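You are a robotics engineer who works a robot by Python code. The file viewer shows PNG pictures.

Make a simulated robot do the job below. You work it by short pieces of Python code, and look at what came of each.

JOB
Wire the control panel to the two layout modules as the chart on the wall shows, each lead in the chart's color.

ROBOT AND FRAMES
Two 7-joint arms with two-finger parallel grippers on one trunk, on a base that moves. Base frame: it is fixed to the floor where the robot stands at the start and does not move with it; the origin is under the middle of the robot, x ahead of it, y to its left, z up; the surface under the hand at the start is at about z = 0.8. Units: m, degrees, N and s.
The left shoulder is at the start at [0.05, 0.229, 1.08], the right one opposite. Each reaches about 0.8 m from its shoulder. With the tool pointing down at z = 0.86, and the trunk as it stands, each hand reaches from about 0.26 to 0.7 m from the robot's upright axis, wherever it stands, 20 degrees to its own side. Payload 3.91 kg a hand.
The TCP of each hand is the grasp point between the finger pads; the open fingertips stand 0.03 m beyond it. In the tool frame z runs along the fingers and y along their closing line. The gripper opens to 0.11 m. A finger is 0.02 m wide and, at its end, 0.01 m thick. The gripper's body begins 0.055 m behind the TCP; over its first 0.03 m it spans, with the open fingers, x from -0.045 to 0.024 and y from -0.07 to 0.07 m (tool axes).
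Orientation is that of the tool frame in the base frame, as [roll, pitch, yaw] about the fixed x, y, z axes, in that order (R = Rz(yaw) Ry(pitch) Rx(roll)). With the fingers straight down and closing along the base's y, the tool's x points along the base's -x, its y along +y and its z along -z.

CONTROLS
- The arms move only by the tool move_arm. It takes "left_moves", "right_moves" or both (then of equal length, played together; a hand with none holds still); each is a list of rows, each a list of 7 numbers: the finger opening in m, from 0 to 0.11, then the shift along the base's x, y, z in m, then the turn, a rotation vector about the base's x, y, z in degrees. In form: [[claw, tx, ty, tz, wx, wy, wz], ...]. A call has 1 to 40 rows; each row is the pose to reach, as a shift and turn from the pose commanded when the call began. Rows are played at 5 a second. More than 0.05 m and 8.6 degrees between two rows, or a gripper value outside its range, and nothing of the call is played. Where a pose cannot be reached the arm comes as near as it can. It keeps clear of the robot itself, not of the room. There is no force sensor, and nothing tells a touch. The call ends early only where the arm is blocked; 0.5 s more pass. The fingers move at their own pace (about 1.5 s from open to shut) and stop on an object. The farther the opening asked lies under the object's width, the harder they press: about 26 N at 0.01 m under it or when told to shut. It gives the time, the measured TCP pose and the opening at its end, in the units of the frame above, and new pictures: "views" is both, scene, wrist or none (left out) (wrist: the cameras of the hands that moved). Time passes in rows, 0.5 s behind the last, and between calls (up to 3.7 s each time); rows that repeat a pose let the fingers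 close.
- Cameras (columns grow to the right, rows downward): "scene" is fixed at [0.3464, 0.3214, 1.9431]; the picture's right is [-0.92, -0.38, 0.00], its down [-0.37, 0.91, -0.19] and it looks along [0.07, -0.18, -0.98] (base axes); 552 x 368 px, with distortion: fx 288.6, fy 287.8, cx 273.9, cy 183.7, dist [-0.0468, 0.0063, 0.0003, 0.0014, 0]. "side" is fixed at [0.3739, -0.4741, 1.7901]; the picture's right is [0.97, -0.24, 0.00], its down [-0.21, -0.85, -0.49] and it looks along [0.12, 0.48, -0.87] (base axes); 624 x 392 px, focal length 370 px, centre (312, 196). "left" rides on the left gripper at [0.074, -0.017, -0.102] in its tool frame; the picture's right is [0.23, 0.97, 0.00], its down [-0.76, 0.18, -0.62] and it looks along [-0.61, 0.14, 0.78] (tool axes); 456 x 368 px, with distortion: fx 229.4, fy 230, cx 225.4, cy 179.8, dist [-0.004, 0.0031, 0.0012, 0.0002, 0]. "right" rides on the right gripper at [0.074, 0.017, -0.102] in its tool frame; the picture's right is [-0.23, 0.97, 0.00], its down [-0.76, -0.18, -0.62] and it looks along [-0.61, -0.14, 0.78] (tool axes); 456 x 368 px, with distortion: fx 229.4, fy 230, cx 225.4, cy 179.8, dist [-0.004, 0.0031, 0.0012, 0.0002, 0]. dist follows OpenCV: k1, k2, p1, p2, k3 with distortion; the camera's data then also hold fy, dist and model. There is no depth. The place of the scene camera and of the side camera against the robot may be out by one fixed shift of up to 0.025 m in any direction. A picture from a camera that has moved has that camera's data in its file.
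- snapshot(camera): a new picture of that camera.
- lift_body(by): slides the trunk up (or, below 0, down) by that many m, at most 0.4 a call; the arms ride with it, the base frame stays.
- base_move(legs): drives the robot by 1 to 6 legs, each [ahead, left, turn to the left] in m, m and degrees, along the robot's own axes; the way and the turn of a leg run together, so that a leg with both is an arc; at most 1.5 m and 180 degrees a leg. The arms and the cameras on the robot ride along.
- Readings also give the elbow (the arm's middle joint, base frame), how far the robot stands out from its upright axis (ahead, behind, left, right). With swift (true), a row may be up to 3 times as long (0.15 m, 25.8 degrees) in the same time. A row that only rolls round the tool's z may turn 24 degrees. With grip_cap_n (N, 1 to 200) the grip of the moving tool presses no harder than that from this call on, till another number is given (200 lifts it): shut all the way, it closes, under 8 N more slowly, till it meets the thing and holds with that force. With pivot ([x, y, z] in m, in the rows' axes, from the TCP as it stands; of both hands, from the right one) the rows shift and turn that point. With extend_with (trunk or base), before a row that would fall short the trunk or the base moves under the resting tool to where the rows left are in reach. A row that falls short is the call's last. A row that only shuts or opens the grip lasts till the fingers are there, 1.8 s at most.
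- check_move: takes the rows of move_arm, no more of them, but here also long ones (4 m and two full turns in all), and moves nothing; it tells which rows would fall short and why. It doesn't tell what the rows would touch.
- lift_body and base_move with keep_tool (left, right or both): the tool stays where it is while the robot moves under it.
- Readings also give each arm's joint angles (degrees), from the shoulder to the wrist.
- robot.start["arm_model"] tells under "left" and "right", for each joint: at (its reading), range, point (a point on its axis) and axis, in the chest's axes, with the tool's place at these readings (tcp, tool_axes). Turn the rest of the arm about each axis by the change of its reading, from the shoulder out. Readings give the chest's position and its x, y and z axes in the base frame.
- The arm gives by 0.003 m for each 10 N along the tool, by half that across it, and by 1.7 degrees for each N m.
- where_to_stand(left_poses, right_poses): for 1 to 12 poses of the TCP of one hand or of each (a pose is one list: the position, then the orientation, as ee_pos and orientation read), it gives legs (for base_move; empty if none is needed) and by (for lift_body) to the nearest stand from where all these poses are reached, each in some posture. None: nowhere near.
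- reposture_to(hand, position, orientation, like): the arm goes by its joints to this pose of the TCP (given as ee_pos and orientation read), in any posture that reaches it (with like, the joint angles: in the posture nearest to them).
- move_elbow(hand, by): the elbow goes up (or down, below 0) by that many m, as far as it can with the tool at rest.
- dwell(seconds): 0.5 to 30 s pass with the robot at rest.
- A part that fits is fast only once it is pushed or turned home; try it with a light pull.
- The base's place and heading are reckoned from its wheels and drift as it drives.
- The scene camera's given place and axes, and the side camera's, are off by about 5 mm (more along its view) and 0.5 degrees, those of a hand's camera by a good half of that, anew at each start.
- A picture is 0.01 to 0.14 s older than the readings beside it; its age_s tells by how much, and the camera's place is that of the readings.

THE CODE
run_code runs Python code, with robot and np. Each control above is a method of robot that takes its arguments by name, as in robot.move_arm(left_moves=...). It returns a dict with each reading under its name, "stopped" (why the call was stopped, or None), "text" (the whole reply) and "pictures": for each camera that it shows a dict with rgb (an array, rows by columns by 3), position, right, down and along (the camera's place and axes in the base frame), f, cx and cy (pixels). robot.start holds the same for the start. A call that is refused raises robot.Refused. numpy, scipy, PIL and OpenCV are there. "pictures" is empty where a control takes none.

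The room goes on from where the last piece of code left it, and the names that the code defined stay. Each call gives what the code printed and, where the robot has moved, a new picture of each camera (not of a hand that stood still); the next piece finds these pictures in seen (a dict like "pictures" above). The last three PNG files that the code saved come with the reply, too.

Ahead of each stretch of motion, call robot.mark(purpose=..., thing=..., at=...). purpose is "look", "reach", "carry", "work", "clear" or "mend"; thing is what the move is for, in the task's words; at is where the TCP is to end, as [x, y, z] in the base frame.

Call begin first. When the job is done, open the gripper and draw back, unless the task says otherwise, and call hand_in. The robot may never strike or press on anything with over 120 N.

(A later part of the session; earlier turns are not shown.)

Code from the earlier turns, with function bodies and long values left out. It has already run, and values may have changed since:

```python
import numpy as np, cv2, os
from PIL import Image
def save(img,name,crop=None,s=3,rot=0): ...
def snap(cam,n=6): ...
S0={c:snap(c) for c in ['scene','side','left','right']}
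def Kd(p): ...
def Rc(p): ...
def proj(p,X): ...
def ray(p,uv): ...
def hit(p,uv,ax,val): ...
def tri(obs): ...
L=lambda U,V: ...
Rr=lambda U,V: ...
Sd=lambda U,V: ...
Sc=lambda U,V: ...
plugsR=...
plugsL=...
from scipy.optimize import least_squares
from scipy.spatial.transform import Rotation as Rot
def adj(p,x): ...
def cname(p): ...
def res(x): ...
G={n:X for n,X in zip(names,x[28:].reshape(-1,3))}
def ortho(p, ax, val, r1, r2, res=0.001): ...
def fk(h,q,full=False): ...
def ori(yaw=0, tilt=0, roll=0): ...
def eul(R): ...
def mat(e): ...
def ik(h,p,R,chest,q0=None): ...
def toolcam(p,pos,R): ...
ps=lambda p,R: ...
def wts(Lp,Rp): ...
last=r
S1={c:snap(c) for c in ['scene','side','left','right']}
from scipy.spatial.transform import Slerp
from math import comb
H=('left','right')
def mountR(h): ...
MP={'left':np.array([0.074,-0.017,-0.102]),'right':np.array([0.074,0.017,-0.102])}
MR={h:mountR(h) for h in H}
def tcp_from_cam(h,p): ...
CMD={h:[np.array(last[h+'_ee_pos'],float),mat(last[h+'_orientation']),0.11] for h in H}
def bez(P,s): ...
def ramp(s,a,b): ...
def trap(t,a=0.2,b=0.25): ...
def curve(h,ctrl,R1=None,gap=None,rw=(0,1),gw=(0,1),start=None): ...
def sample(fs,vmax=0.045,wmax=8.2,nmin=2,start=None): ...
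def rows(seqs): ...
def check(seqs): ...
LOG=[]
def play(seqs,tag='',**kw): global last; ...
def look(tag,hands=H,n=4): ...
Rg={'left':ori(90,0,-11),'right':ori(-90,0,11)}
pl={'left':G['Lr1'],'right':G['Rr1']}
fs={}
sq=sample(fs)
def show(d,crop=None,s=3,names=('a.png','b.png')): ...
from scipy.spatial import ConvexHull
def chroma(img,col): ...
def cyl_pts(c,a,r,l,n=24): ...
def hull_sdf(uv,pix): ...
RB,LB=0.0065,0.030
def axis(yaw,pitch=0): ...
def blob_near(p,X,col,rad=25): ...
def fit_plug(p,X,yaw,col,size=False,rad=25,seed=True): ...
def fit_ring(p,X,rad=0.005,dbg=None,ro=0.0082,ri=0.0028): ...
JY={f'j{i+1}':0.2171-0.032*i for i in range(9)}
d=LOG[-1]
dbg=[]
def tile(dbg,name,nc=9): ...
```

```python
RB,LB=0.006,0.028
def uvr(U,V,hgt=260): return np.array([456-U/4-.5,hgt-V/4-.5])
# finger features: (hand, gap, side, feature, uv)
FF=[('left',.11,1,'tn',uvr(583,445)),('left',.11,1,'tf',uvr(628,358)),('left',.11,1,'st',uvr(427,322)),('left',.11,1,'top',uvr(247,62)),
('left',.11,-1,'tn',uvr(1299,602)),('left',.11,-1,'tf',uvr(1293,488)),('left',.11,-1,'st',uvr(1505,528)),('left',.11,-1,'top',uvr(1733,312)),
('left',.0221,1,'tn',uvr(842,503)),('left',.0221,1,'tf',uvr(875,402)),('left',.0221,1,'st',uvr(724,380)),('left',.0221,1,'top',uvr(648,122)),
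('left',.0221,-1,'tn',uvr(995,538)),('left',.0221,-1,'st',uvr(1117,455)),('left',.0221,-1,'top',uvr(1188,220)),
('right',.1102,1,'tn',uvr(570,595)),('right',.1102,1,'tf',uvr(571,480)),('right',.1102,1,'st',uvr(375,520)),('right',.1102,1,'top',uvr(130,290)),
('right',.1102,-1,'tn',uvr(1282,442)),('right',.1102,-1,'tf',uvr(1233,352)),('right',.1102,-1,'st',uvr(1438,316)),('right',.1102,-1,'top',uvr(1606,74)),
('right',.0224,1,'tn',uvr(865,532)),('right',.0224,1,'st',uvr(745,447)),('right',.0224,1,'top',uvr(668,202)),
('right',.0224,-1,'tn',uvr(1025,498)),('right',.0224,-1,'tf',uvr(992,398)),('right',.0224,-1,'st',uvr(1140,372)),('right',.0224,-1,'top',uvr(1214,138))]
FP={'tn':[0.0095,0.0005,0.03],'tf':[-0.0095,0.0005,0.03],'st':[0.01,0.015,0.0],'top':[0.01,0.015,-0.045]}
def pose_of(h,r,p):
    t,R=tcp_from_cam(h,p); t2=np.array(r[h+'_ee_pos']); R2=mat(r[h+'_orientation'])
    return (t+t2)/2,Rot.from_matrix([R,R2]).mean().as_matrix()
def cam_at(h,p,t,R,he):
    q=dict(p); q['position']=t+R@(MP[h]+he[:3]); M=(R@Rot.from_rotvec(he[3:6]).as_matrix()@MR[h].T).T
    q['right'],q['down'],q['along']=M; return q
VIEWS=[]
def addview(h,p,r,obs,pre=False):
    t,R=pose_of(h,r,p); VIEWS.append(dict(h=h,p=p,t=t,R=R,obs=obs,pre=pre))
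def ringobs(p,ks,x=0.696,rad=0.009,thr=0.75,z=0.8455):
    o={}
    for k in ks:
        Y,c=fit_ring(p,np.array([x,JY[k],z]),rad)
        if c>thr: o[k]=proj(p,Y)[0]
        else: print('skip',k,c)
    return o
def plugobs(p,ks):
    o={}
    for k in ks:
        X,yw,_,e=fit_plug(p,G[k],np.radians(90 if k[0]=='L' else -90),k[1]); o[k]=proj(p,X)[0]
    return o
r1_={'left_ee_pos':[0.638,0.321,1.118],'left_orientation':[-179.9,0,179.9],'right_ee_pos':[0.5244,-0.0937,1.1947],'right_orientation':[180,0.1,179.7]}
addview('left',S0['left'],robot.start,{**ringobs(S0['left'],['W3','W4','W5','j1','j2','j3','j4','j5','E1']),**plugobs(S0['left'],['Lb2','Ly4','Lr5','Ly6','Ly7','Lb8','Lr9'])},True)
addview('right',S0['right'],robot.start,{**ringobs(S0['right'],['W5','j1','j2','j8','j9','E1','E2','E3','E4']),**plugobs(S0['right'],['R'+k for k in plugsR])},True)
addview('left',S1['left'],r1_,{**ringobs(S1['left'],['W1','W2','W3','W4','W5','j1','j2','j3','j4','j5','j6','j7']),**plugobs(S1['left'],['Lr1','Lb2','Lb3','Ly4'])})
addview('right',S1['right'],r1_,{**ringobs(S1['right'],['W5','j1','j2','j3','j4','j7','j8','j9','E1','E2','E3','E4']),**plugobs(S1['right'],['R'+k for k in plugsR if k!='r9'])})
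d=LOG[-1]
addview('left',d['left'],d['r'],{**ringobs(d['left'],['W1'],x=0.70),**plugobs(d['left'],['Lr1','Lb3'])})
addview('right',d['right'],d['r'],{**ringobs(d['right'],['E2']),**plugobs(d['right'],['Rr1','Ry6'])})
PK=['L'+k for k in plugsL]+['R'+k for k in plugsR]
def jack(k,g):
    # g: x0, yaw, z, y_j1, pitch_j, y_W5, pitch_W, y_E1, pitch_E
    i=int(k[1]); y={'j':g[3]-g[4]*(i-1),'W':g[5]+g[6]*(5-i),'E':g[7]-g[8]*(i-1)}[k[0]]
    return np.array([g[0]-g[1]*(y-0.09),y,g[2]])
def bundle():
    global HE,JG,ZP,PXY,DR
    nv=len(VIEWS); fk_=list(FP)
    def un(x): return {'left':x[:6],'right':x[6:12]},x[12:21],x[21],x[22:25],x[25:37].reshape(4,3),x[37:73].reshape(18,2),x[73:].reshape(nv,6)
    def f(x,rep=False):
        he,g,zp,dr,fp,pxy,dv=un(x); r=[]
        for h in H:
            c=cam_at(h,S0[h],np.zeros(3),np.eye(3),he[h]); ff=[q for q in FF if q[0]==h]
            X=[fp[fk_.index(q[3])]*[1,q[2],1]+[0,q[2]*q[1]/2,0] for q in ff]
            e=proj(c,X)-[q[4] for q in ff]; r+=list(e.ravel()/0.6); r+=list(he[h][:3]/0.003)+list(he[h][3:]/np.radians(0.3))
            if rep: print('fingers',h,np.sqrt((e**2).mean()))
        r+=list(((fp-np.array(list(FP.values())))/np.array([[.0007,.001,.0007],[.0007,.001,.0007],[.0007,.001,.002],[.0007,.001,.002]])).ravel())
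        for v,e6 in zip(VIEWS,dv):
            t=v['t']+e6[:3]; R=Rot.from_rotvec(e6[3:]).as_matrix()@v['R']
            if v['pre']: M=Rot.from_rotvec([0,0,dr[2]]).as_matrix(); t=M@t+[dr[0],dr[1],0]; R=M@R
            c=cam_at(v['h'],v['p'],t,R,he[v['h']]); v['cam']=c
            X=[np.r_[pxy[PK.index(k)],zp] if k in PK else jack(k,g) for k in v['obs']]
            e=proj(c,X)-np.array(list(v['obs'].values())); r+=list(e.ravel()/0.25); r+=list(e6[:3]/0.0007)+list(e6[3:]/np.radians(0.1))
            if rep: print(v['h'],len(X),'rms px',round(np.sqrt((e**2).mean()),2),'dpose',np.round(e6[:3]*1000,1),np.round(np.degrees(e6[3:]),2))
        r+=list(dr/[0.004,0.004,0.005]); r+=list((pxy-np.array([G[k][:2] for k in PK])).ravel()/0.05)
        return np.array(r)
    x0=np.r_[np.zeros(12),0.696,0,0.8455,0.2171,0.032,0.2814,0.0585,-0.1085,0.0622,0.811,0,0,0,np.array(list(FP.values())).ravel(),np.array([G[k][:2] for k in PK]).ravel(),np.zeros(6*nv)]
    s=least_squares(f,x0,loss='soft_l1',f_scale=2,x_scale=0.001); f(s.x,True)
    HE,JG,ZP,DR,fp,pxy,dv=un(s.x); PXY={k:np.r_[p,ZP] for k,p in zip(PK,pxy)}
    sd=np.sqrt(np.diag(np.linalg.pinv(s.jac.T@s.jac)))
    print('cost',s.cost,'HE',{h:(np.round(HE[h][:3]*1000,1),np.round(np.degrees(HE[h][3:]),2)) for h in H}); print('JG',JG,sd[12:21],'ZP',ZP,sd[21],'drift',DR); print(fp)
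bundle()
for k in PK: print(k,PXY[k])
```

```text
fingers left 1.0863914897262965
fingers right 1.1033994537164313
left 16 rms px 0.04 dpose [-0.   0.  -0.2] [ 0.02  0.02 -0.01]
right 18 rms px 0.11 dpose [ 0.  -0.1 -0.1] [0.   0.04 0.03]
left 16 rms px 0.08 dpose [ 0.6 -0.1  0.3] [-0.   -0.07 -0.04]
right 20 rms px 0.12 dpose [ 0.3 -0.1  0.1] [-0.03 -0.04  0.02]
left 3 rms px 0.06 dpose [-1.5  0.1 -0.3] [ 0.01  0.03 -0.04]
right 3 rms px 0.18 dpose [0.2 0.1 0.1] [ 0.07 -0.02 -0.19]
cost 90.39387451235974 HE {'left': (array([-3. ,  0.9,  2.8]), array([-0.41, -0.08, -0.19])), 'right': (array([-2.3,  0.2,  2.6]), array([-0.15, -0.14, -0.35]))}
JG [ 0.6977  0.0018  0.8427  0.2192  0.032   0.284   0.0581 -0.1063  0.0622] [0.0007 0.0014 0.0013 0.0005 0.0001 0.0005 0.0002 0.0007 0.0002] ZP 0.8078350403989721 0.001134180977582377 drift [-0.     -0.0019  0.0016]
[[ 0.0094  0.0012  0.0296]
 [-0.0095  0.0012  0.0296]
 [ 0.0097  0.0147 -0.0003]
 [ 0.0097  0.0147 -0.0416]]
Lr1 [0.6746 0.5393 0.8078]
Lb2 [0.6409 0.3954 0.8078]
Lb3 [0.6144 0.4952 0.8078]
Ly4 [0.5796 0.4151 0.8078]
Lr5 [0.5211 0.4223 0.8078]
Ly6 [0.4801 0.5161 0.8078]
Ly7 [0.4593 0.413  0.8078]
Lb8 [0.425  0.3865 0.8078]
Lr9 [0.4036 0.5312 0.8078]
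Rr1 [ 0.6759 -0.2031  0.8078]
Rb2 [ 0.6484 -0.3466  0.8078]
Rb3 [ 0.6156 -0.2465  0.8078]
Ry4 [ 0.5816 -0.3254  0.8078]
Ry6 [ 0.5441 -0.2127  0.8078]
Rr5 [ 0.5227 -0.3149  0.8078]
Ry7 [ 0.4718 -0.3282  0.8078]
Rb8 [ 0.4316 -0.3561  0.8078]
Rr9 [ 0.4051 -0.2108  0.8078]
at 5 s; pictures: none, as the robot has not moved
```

```python
for h in H:
    c=cam_at(h,S0[h],np.zeros(3),np.eye(3),HE[h])
    for s_ in (1,-1):
        for ft in FP:
            o=[q for q in FF if q[0]==h and q[2]==s_ and q[3]==ft]
            if len(o)==2:
                obs=[]
                for q in o:
                    cc=dict(c); cc['position']=c['position']-np.array([0,s_*q[1]/2,0]); obs.append((cc,q[4]))
                print(h,s_,ft,tri(obs))
FF=[q for q in FF if q[3]!='top']
bundle()
```

```text
left 1 tn (array([0.0089, 0.0009, 0.0297]), [array([ 0.1, -0.3]), array([-0.1,  0.3])])
left 1 tf (array([-0.0086,  0.0003,  0.0279]), [array([-0.1,  0.5]), array([ 0.1, -0.6])])
left 1 st (array([0.0096, 0.0148, 0.0004]), [array([-0. ,  0.1]), array([ 0. , -0.1])])
left 1 top (array([ 0.0102,  0.0142, -0.0431]), [array([-0. ,  0.3]), array([ 0. , -0.3])])
left -1 tn (array([ 0.0101, -0.0012,  0.0282]), [array([ 0. , -0.1]), array([-0. ,  0.1])])
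left -1 st (array([ 0.0107, -0.0145, -0.0024]), [array([ 0. , -0.3]), array([-0.1,  0.3])])
left -1 top (array([ 0.0098, -0.0145, -0.0409]), [array([-0.3,  0.8]), array([ 0.2, -0.8])])
right 1 tn (array([0.0094, 0.001 , 0.0303]), [array([0. , 0.2]), array([-0. , -0.2])])
right 1 st (array([0.0093, 0.0147, 0.0002]), [array([0. , 0.2]), array([-0. , -0.2])])
right 1 top (array([ 0.0094,  0.0151, -0.0421]), [array([0.2, 0.6]), array([-0.1, -0.6])])
right -1 tn (array([ 0.0088, -0.0022,  0.0306]), [array([-0.1, -0.2]), array([0.1, 0.2])])
right -1 tf (array([-0.01  , -0.0021,  0.0304]), [array([0. , 0.1]), array([-0. , -0.1])])
right -1 st (array([ 0.0096, -0.0151,  0.0001]), [array([0.1, 0.2]), array([-0.1, -0.3])])
right -1 top (array([ 0.01  , -0.0147, -0.0403]), [array([-0. , -0.2]), array([0. , 0.2])])
fingers left 0.5214510262891486
fingers right 0.33355353844468
left 16 rms px 0.04 dpose [ 0.1 -0.  -0.3] [ 0.02  0.02 -0.01]
right 18 rms px 0.1 dpose [-0.1 -0.   0.1] [0.02 0.03 0.04]
left 16 rms px 0.07 dpose [ 0.5 -0.1  0.4] [-0.01 -0.06  0.01]
right 20 rms px 0.12 dpose [ 0.4 -0.1  0.2] [-0.02 -0.05  0.07]
left 3 rms px 0.04 dpose [-0.6  0.1 -0.3] [ 0.01  0.01 -0.02]
right 3 rms px 0.17 dpose [-0.3  0.1 -0.1] [ 0.06 -0.01 -0.16]
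cost 28.920981051078225 HE {'left': (array([-2.9,  1.4,  3.3]), array([-0.42, -0.17, -0.06])), 'right': (array([-2.6,  0.8,  2.7]), array([-0.12, -0.08, -0.22]))}
JG [ 0.698   0.0007  0.8422  0.2193  0.032   0.2842  0.0581 -0.1063  0.0623] [0.0006 0.0012 0.0014 0.0005 0.0001 0.0005 0.0002 0.0007 0.0003] ZP 0.8073899674960023 0.0011455181650816763 drift [-0.0002 -0.0021  0.0023]
[[ 0.0093  0.0012  0.0298]
 [-0.0095  0.0011  0.0297]
 [ 0.0096  0.0148 -0.0001]
 [ 0.01    0.015  -0.045 ]]
at 5 s; pictures: none, as the robot has not moved
```

```python
def tcp_of(h,c):
    R=Rc(c).T@MR[h]@Rot.from_rotvec(HE[h][3:6]).as_matrix().T; R=Rot.from_matrix(R).as_matrix(); return c['position']-R@(MP[h]+HE[h][:3]),R
for h,v in zip(H,VIEWS[-2:]):
    t,R=tcp_of(h,v['cam']); print(h,t,CMD[h][0]); CMD[h][0]=t; CMD[h][1]=R
fs={};tg={}
for h,k,v in zip(H,('Lr1','Rr1'),VIEWS[-2:]):
    sg=1 if h=='left' else -1
    X,yw,sz,e=fit_plug(v['cam'],PXY[k],np.radians(90*sg),'r'); print(X,np.degrees(yw),e)
    R=ori(np.degrees(yw),0,-11*sg)
    tg[h]=X+np.array([-0.002,0,0])-axis(yw)*0.001-R[:,2]*(0.03-0.0025)
    fs[h]=curve(h,[tg[h]-R[:,2]*0.025,tg[h]],R,0.022,rw=(0,0.5))
sq=sample(fs,vmax=0.02)
robot.mark(purpose='reach',thing='red lead',at=[float(v) for v in tg['left']])
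play(sq); d=look('at r1')
show(d,(130,40,330,240),5)
```

```text
left [0.6602 0.5373 0.8933] [0.6577 0.538  0.892 ]
right [ 0.6575 -0.2062  0.8917] [ 0.6557 -0.2052  0.892 ]
[0.6753 0.5397 0.8074] 89.65796598311142 0.11750322137851783
[ 0.6758 -0.2032  0.8074] -90.78652628598107 0.10977132623537408
t 6.7 rows 5 stopped None chest [0.1518, 0.0887, 1.0798]
left pos [0.6671, 0.5378, 0.833] err mm [-1.  -0.9 -1.4] deg [-0.   -0.3   0.04] gap 0.0225 q [  93.   67. -105.   82.  -90.   67.  -74.]
right pos [0.6675, -0.201, 0.8347] err mm [-1.   1.2  0.3] deg [ 0.   -0.   -0.01] gap 0.0224 q [ 106.   50. -124.   96.  -89.   60.  -45.]
left cam-tcp minus cmd mm [ 0.9 -2.   0.2] [-0.03 -0.29  0.23]
right cam-tcp minus cmd mm [0.  0.4 1. ] [-0.09 -0.13 -0.11]
at 7 s; pictures: scene, right, left, side, a.png, b.png
```

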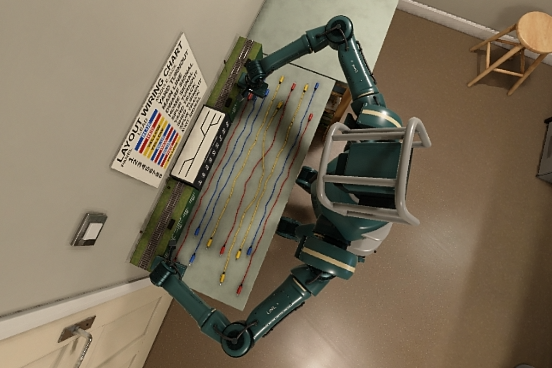

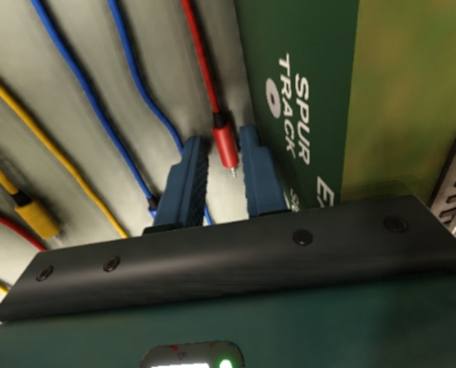

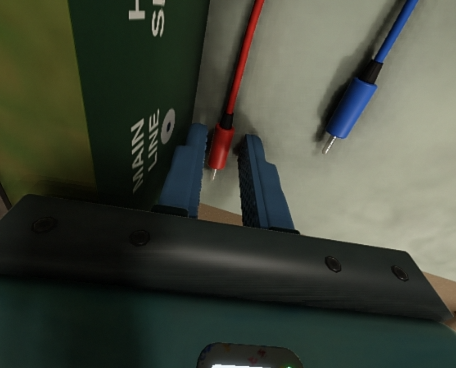

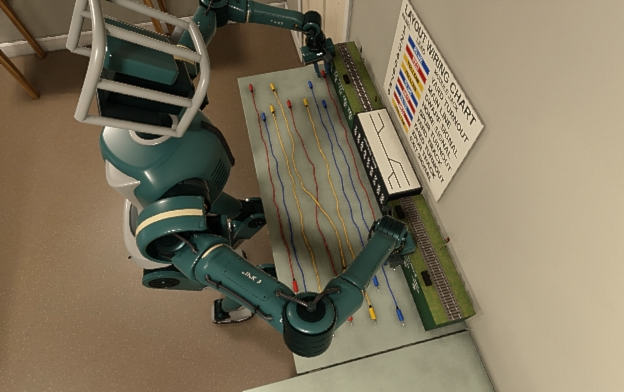

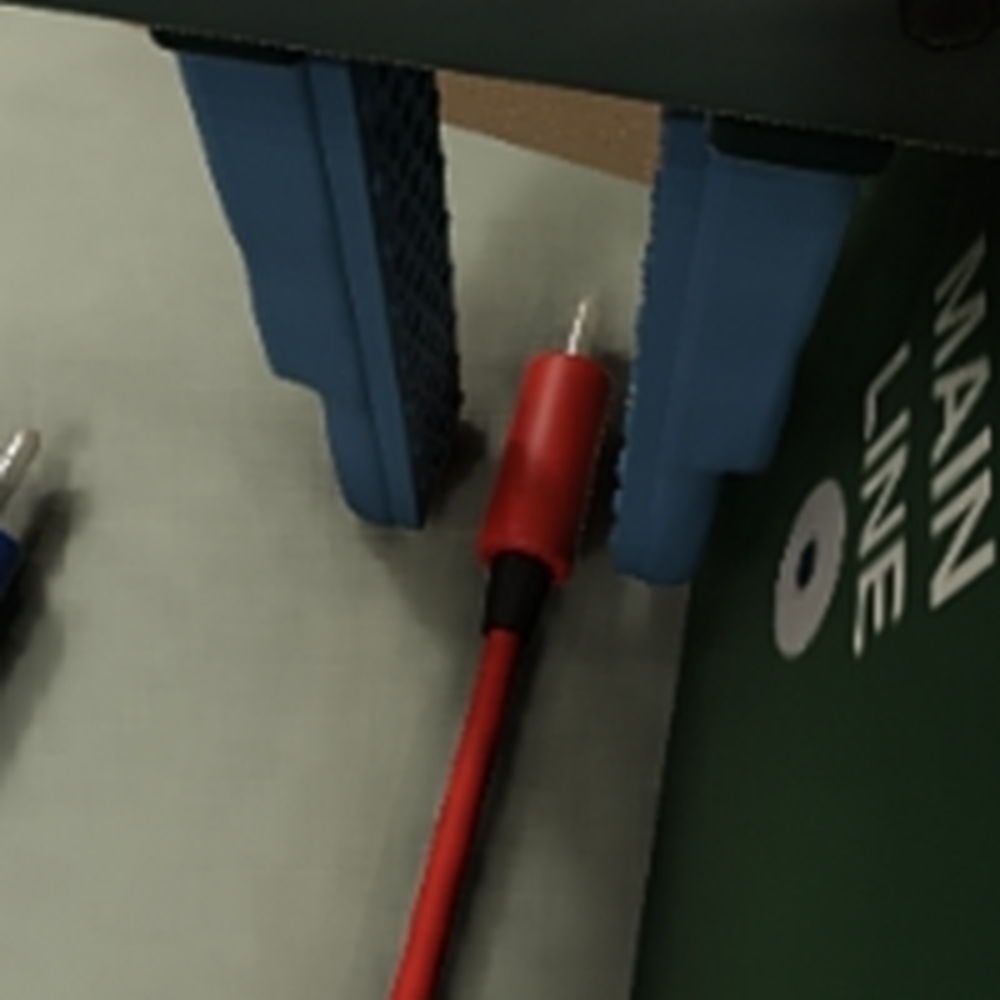

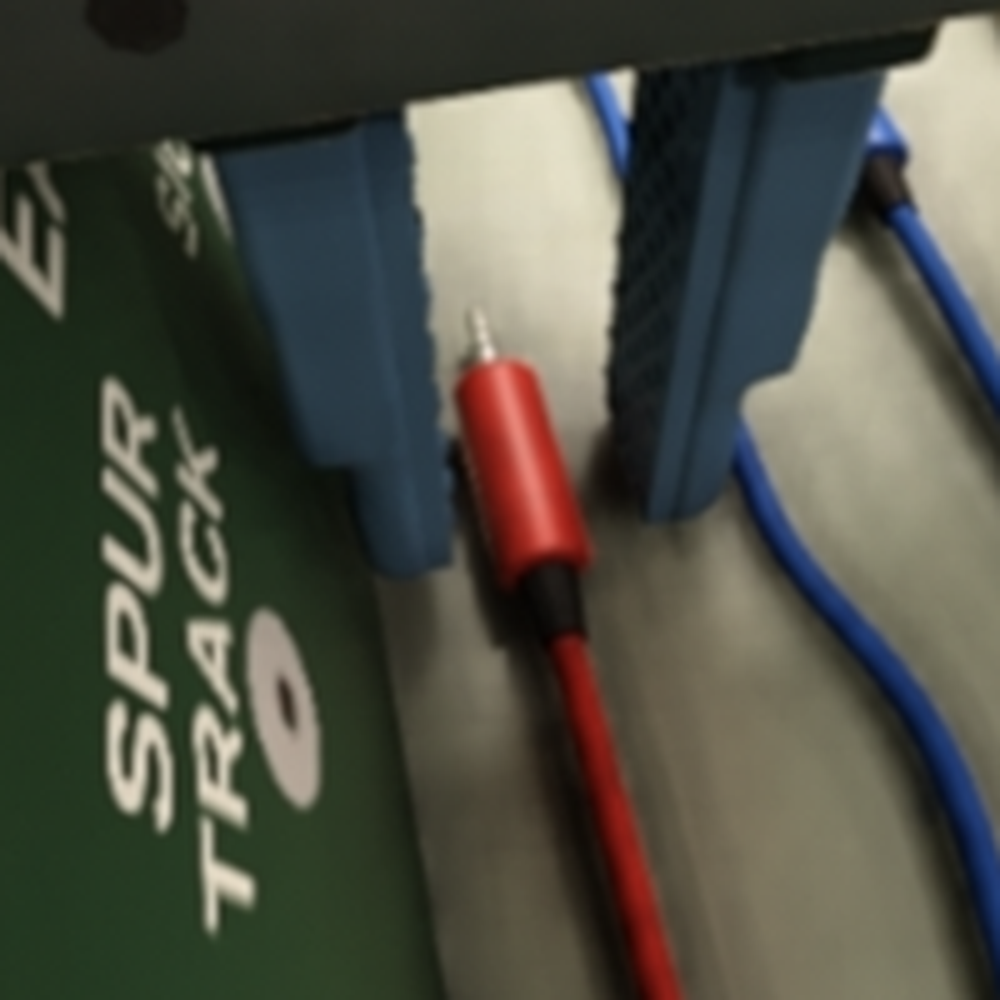

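```python
for k in PK: G[k]=PXY[k].copy()
for k in JY: JY[k]=jack(k,JG)[1]
def calcam(h,d):
    t,R=pose_of(h,d['r'],d[h]); return cam_at(h,d[h],t,R,HE[h])
d=LOG[-1]
for h,rk,pk in (('left',['W1'],['Lr1','Lb3']),('right',['E2'],['Rr1'])):
    c=calcam(h,d); addview(h,c,d['r'],{**ringobs(c,rk,x=JG[0],z=JG[2]),**plugobs(c,pk)}); VIEWS[-1]['t'],VIEWS[-1]['R']=pose_of(h,d['r'],d[h])
bundle()
for h,k,v in zip(H,('Lr1','Rr1'),VIEWS[-2:]):
    t,R=tcp_of(h,v['cam']); print(h,t,CMD[h][0],'plug in tool',R.T@(PXY[k]-t), fit_plug(v['cam'],PXY[k],np.radians(90 if h=='left' else -90),'r',size=True))
print(fit_plug(VIEWS[-2]['cam'],PXY['Lb3'],np.radians(90),'b',size=True))
print(hit(VIEWS[-2]['cam'],[[330-588/5-.5,240-298/5-.5],[456-1380/4-.5,260-0]],2,ZP)[0]-PXY['Lr1'],hit(VIEWS[-1]['cam'],[[330-473/5-.5,240-308/5-.5]],2,ZP)[0]-PXY['Rr1'])
Image.fromarray(ortho(VIEWS[-2]['cam'],2,ZP,(0.595,0.70),(0.46,0.58),0.0001)).save('a.png')
Image.fromarray(ortho(VIEWS[-2]['cam'],0,JG[0],(0.795,0.90),(0.46,0.56),0.0001)).save('b.png')
```

```text
fingers left 0.512105473760784
fingers right 0.3365415024845079
left 16 rms px 0.05 dpose [ 0.  -0.1 -0.4] [ 0.01  0.03 -0.01]
right 18 rms px 0.11 dpose [-0.1 -0.   0.1] [0.02 0.02 0.05]
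left 16 rms px 0.07 dpose [ 0.5 -0.1  0.2] [-0.01 -0.05  0.02]
right 20 rms px 0.12 dpose [ 0.4 -0.   0.1] [-0.02 -0.05  0.08]
left 3 rms px 0.1 dpose [-0.9  0.4 -0.4] [ 0.02  0.04 -0.05]
right 3 rms px 0.13 dpose [-0.6  0.4  0. ] [ 0.05  0.   -0.15]
left 3 rms px 0.07 dpose [ 0.3 -0.2  0.4] [-0.01 -0.02  0.04]
right 2 rms px 0.07 dpose [ 0.2 -0.4 -0.1] [ 0.02 -0.01 -0.01]
cost 31.361230204761878 HE {'left': (array([-3.2,  1.3,  3.3]), array([-0.45, -0.08, -0.09])), 'right': (array([-2.9,  0.8,  2.7]), array([-0.11, -0.01, -0.22]))}
JG [ 0.6978  0.0009  0.8414  0.2195  0.032   0.2845  0.0582 -0.1063  0.0623] [0.0005 0.001  0.0012 0.0004 0.0001 0.0005 0.0002 0.0006 0.0002] ZP 0.8072950923316697 0.0010337833125949334 drift [-0.0003 -0.0022  0.0024]
[[ 0.0092  0.0012  0.0298]
 [-0.0095  0.0011  0.0297]
 [ 0.0095  0.0147 -0.    ]
 [ 0.01    0.015  -0.045 ]]
left [0.6683 0.5371 0.8342] [0.6681 0.5387 0.8344] plug in tool [-0.0028 -0.0011  0.0277] (array([0.6747, 0.54  , 0.8073]), np.float64(1.5676772778806976), array([0.0057, 0.0256]), np.float64(0.15234097467010732))
right [ 0.6682 -0.2018  0.8349] [ 0.6685 -0.2022  0.8344] plug in tool [-0.0012  0.0018  0.0285] (array([ 0.6754, -0.2031,  0.8073]), np.float64(-1.561638761742984), array([0.0058, 0.0254]), np.float64(0.16945698812404553))
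(array([0.6145, 0.4959, 0.8073]), np.float64(1.570584804337722), array([0.0057, 0.0275]), np.float64(0.07709115062628488))
[-0.      0.0269  0.    ] [ 0.0002 -0.0267  0.    ]
at 7 s; pictures: a.png, b.png
```

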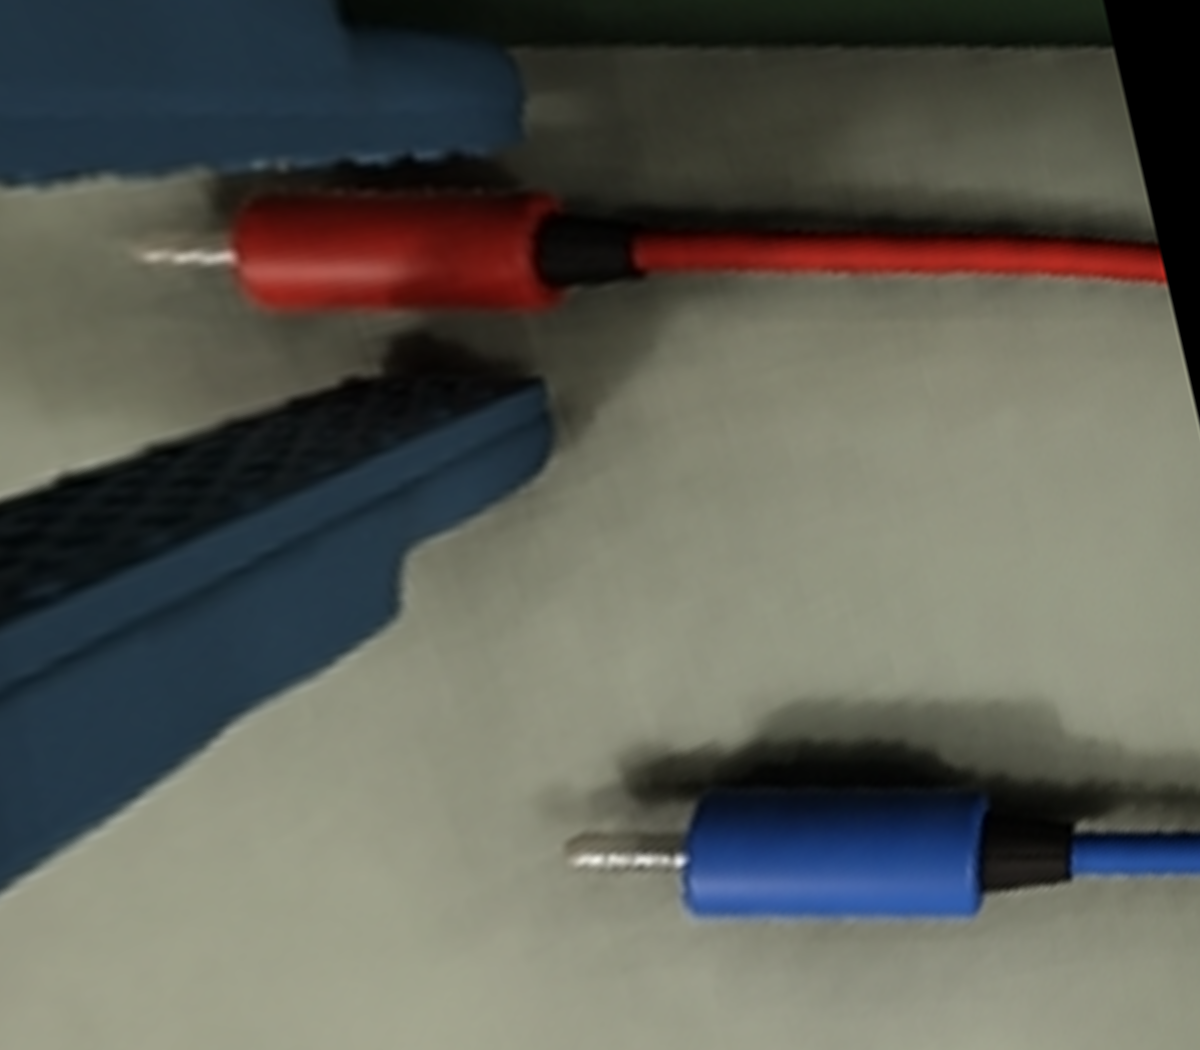

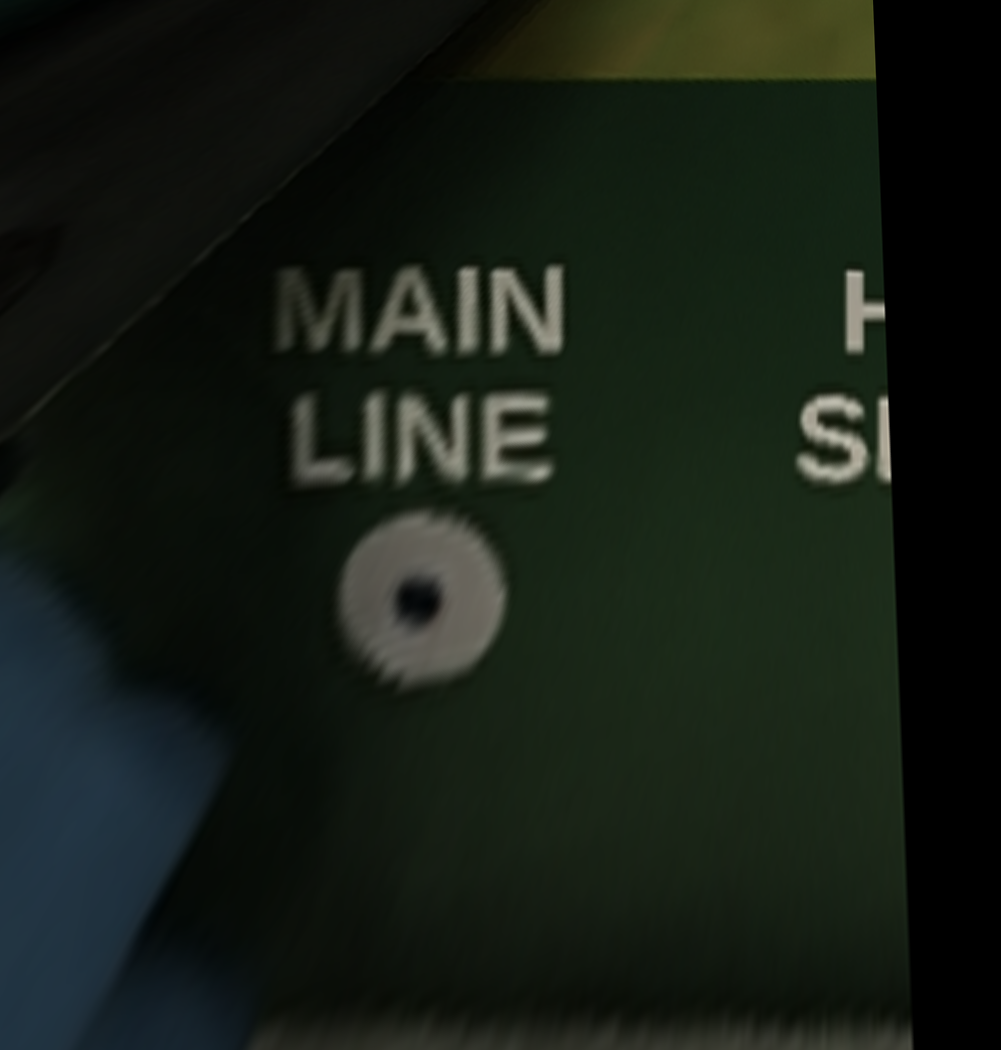

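```python
for h,v in zip(H,VIEWS[-2:]):
    t,R=tcp_of(h,v['cam']); CMD[h][0]=t
dz={'left':np.array([0,0.0015,-0.0016]),'right':np.array([0,0,-0.0023])}
sq={h:[(CMD[h][0]+dz[h],CMD[h][1],0.016),(CMD[h][0]+dz[h],CMD[h][1],0.0)] for h in H}
robot.mark(purpose='reach',thing='red lead',at=[float(v) for v in sq['left'][-1][0]])
play(sq); d=look('grip r1')
show(d,(130,40,330,240),5)
for h,rk,pk in (('left',['W1'],['Lb3']),('right',['E2'],[])):
    c=calcam(h,d); print(ringobs(c,rk,x=JG[0],z=JG[2]),VIEWS[-2 if h=='left' else -1]['obs'])
    X,yw,_,e=fit_plug(c,PXY['Lr1' if h=='left' else 'Rr1'],np.radians(90 if h=='left' else -90),'r'); t,R=tcp_of(h,c); print(X,np.degrees(yw),R.T@(X-t))
```

```text
t 7.4 rows 2 stopped None chest [0.1517, 0.0888, 1.0798]
left pos [0.6682, 0.5399, 0.8315] err mm [-0.1  1.3 -1.1] deg [-0.1  -0.3   0.04] gap 0.011 q [  93.   67. -105.   82.  -90.   67.  -75.]
right pos [0.6681, -0.2016, 0.8336] err mm [-0.1  0.2  1. ] deg [-0.   -0.1  -0.01] gap 0.0107 q [ 106.   50. -124.   96.  -90.   60.  -45.]
left cam-tcp minus cmd mm [0.6 0.3 1.6] [-0.15 -0.25  0.17]
right cam-tcp minus cmd mm [-0.2 -0.6  0.4] [-0.1  -0.08 -0.1 ]
{'W1': array([168.1266, 122.9963])} {'W1': array([167.9125, 125.8224]), 'Lr1': array([220.0572, 147.4463]), 'Lb3': array([349.3754, 109.2098])}
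[0.6734 0.5404 0.8073] 87.59815061448754 [-0.0011  0.0003  0.026 ]
{'E2': array([274.1777,  99.4876])} {'E2': array([272.3188,  98.2227]), 'Rr1': array([225.733 , 146.0437])}
[ 0.6736 -0.2038  0.8073] -87.3816237415066 [-0.0017  0.0005  0.0266]
at 7 s; pictures: scene, right, left, side, a.png, b.png
```

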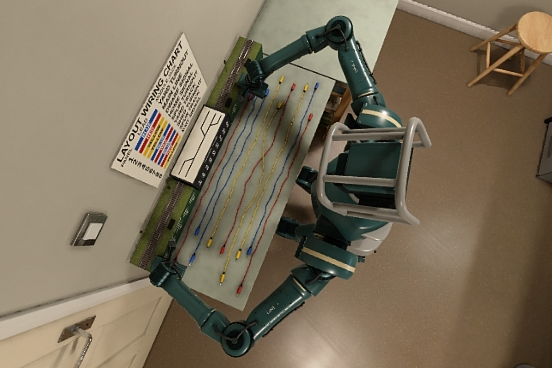

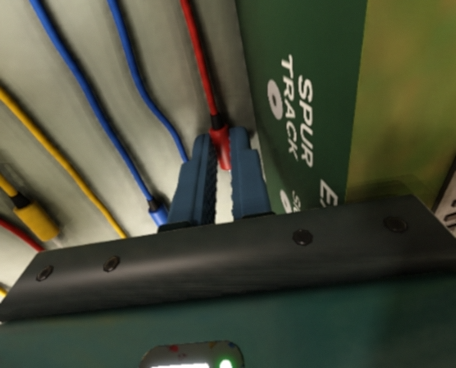

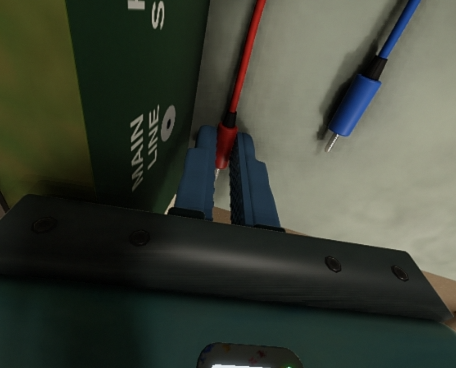

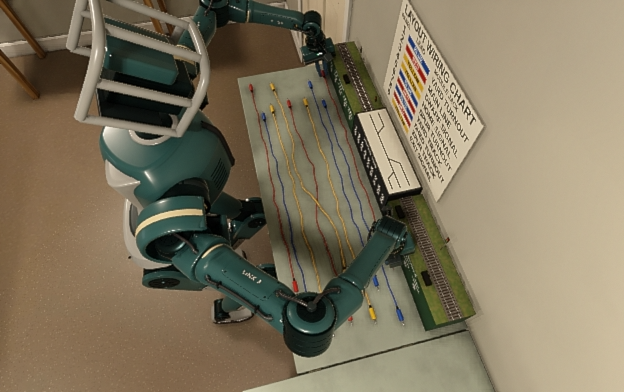

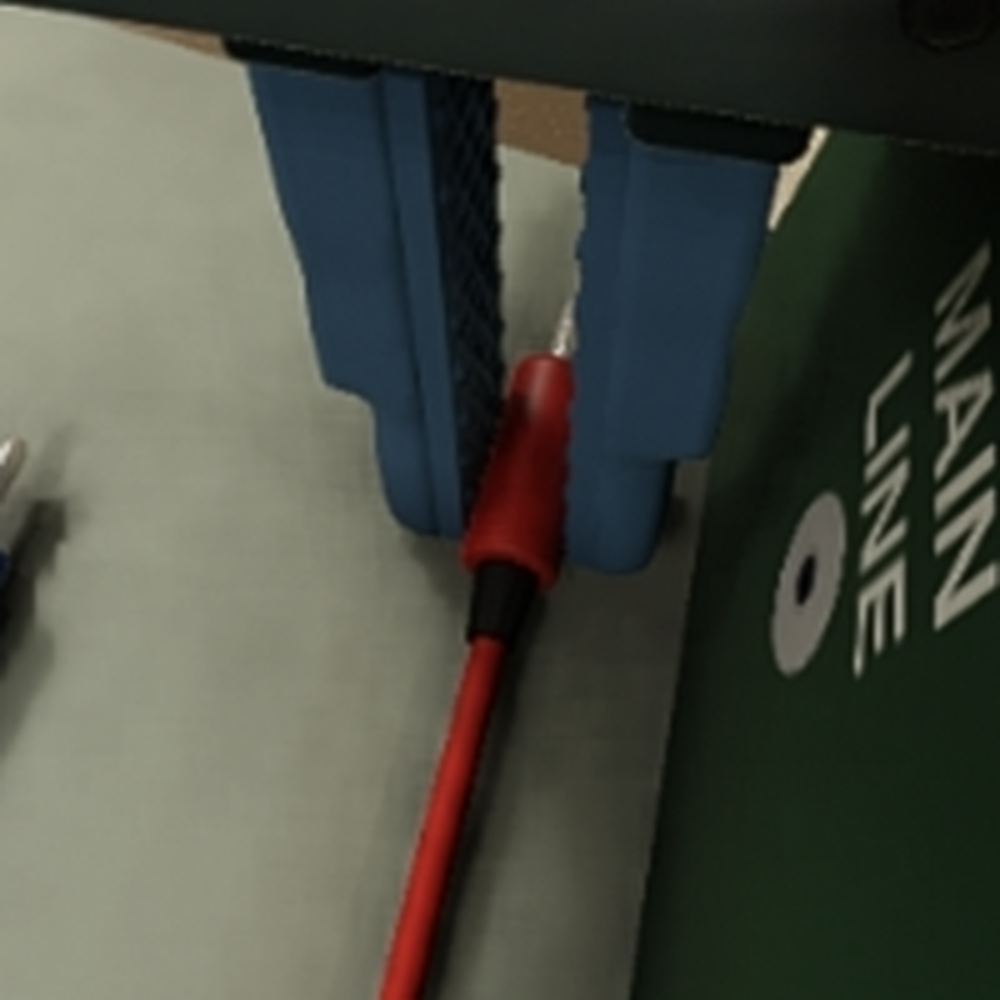

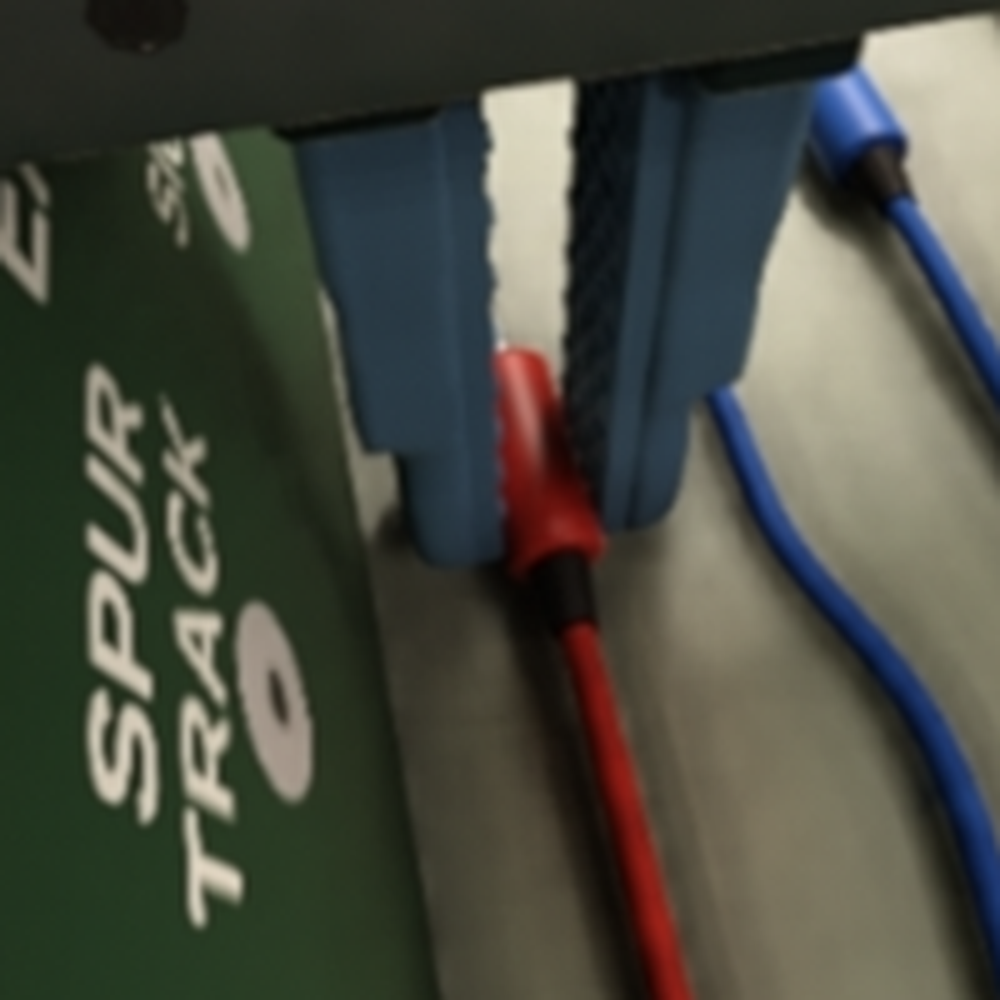

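```python
TIP=0.028
HOLD={'left':np.array([-0.0012,0,0.026]),'right':np.array([-0.0015,0,0.0263])}
def tcp_for(h,k,R,stand):
    return jack(k,JG)-np.array([stand+TIP,0,0])-R@HOLD[h]
def carry(tgt,Rs,stand=0.008,lift=0.13,xm=0.53,zm=0.99,**kw):
    fs={}
    for h,k in tgt.items():
        p0=CMD[h][0]; e=tcp_for(h,k,Rs[h],stand); inw=-1 if h=='left' else 1
        fs[h]=curve(h,[p0+np.array([-0.02 if p0[0]>0.6 else 0.01,inw*0.04,lift]),np.array([xm,0.3*p0[1]+0.7*e[1],zm]),e+np.array([-0.07,0,0.035]),e],Rs[h],rw=(0.08,0.88))
    return sample(fs,**kw)
TG={'left':'W4','right':'j6'}; RS={'left':ori(0,0,0),'right':ori(0,0,0)}
sq=carry(TG,RS)
for h in H: print(np.array([q[0] for q in sq[h]]))
if 'every row' in check(sq):
    robot.mark(purpose='carry',thing='red lead',at=[float(v) for v in sq['left'][-1][0]])
    play(sq); d=look('pre-ins r1'); show(d,(0,0,456,260),4)
```

```text
[[0.6675 0.5369 0.8377]
 [0.6643 0.5317 0.8523]
 [0.6572 0.5217 0.8742]
 [0.6451 0.5063 0.8992]
 [0.6311 0.4882 0.9194]
 [0.6173 0.4691 0.9335]
 [0.6053 0.4496 0.9418]
 [0.5961 0.4303 0.9448]
 [0.5906 0.4118 0.943 ]
 [0.5893 0.3947 0.937 ]
 [0.5924 0.3793 0.9276]
 [0.6001 0.3661 0.9158]
 [0.6119 0.3556 0.9024]
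 [0.6269 0.3482 0.889 ]
 [0.6409 0.3444 0.8788]
 [0.6516 0.343  0.8722]
 [0.6582 0.3426 0.8685]
 [0.6604 0.3426 0.8674]]
[[ 0.6674 -0.2002  0.8377]
 [ 0.6642 -0.1945  0.8523]
 [ 0.6571 -0.183   0.8742]
 [ 0.645  -0.1638  0.8992]
 [ 0.631  -0.1403  0.9194]
 [ 0.6173 -0.1147  0.9335]
 [ 0.6053 -0.0881  0.9418]
 [ 0.5961 -0.0616  0.9448]
 [ 0.5905 -0.036   0.9431]
 [ 0.5892 -0.0122  0.9371]
 [ 0.5924  0.0091  0.9278]
 [ 0.6001  0.0273  0.916 ]
 [ 0.6119  0.0417  0.9027]
 [ 0.6269  0.0519  0.8893]
 [ 0.6408  0.057   0.8791]
 [ 0.6515  0.0589  0.8725]
 [ 0.6581  0.0593  0.8688]
 [ 0.6604  0.0594  0.8677]]
every row is in reach
t 11.5 rows 18 stopped None chest [0.1515, 0.0889, 1.08]
left pos [0.6591, 0.344, 0.8661] err mm [-1.3  1.4 -1.3] deg [-0.3 -0.   0.1] gap 0.011 q [  95.   48. -102.   91.  -86.   82. -137.]
right pos [0.6605, 0.0594, 0.867] err mm [ 0.1  0.  -0.7] deg [ 0.1 -0.2 -0.2] gap 0.0107 q [ 100.   12. -110.   77.  -76.   75. -118.]
left cam-tcp minus cmd mm [-0.5  1.4 -1.8] [-0.23 -0.07  0.  ]
right cam-tcp minus cmd mm [ 0.9 -0.6 -1.2] [ 0.02 -0.17 -0.19]
at 11 s; pictures: scene, right, left, side, a.png, b.png
```

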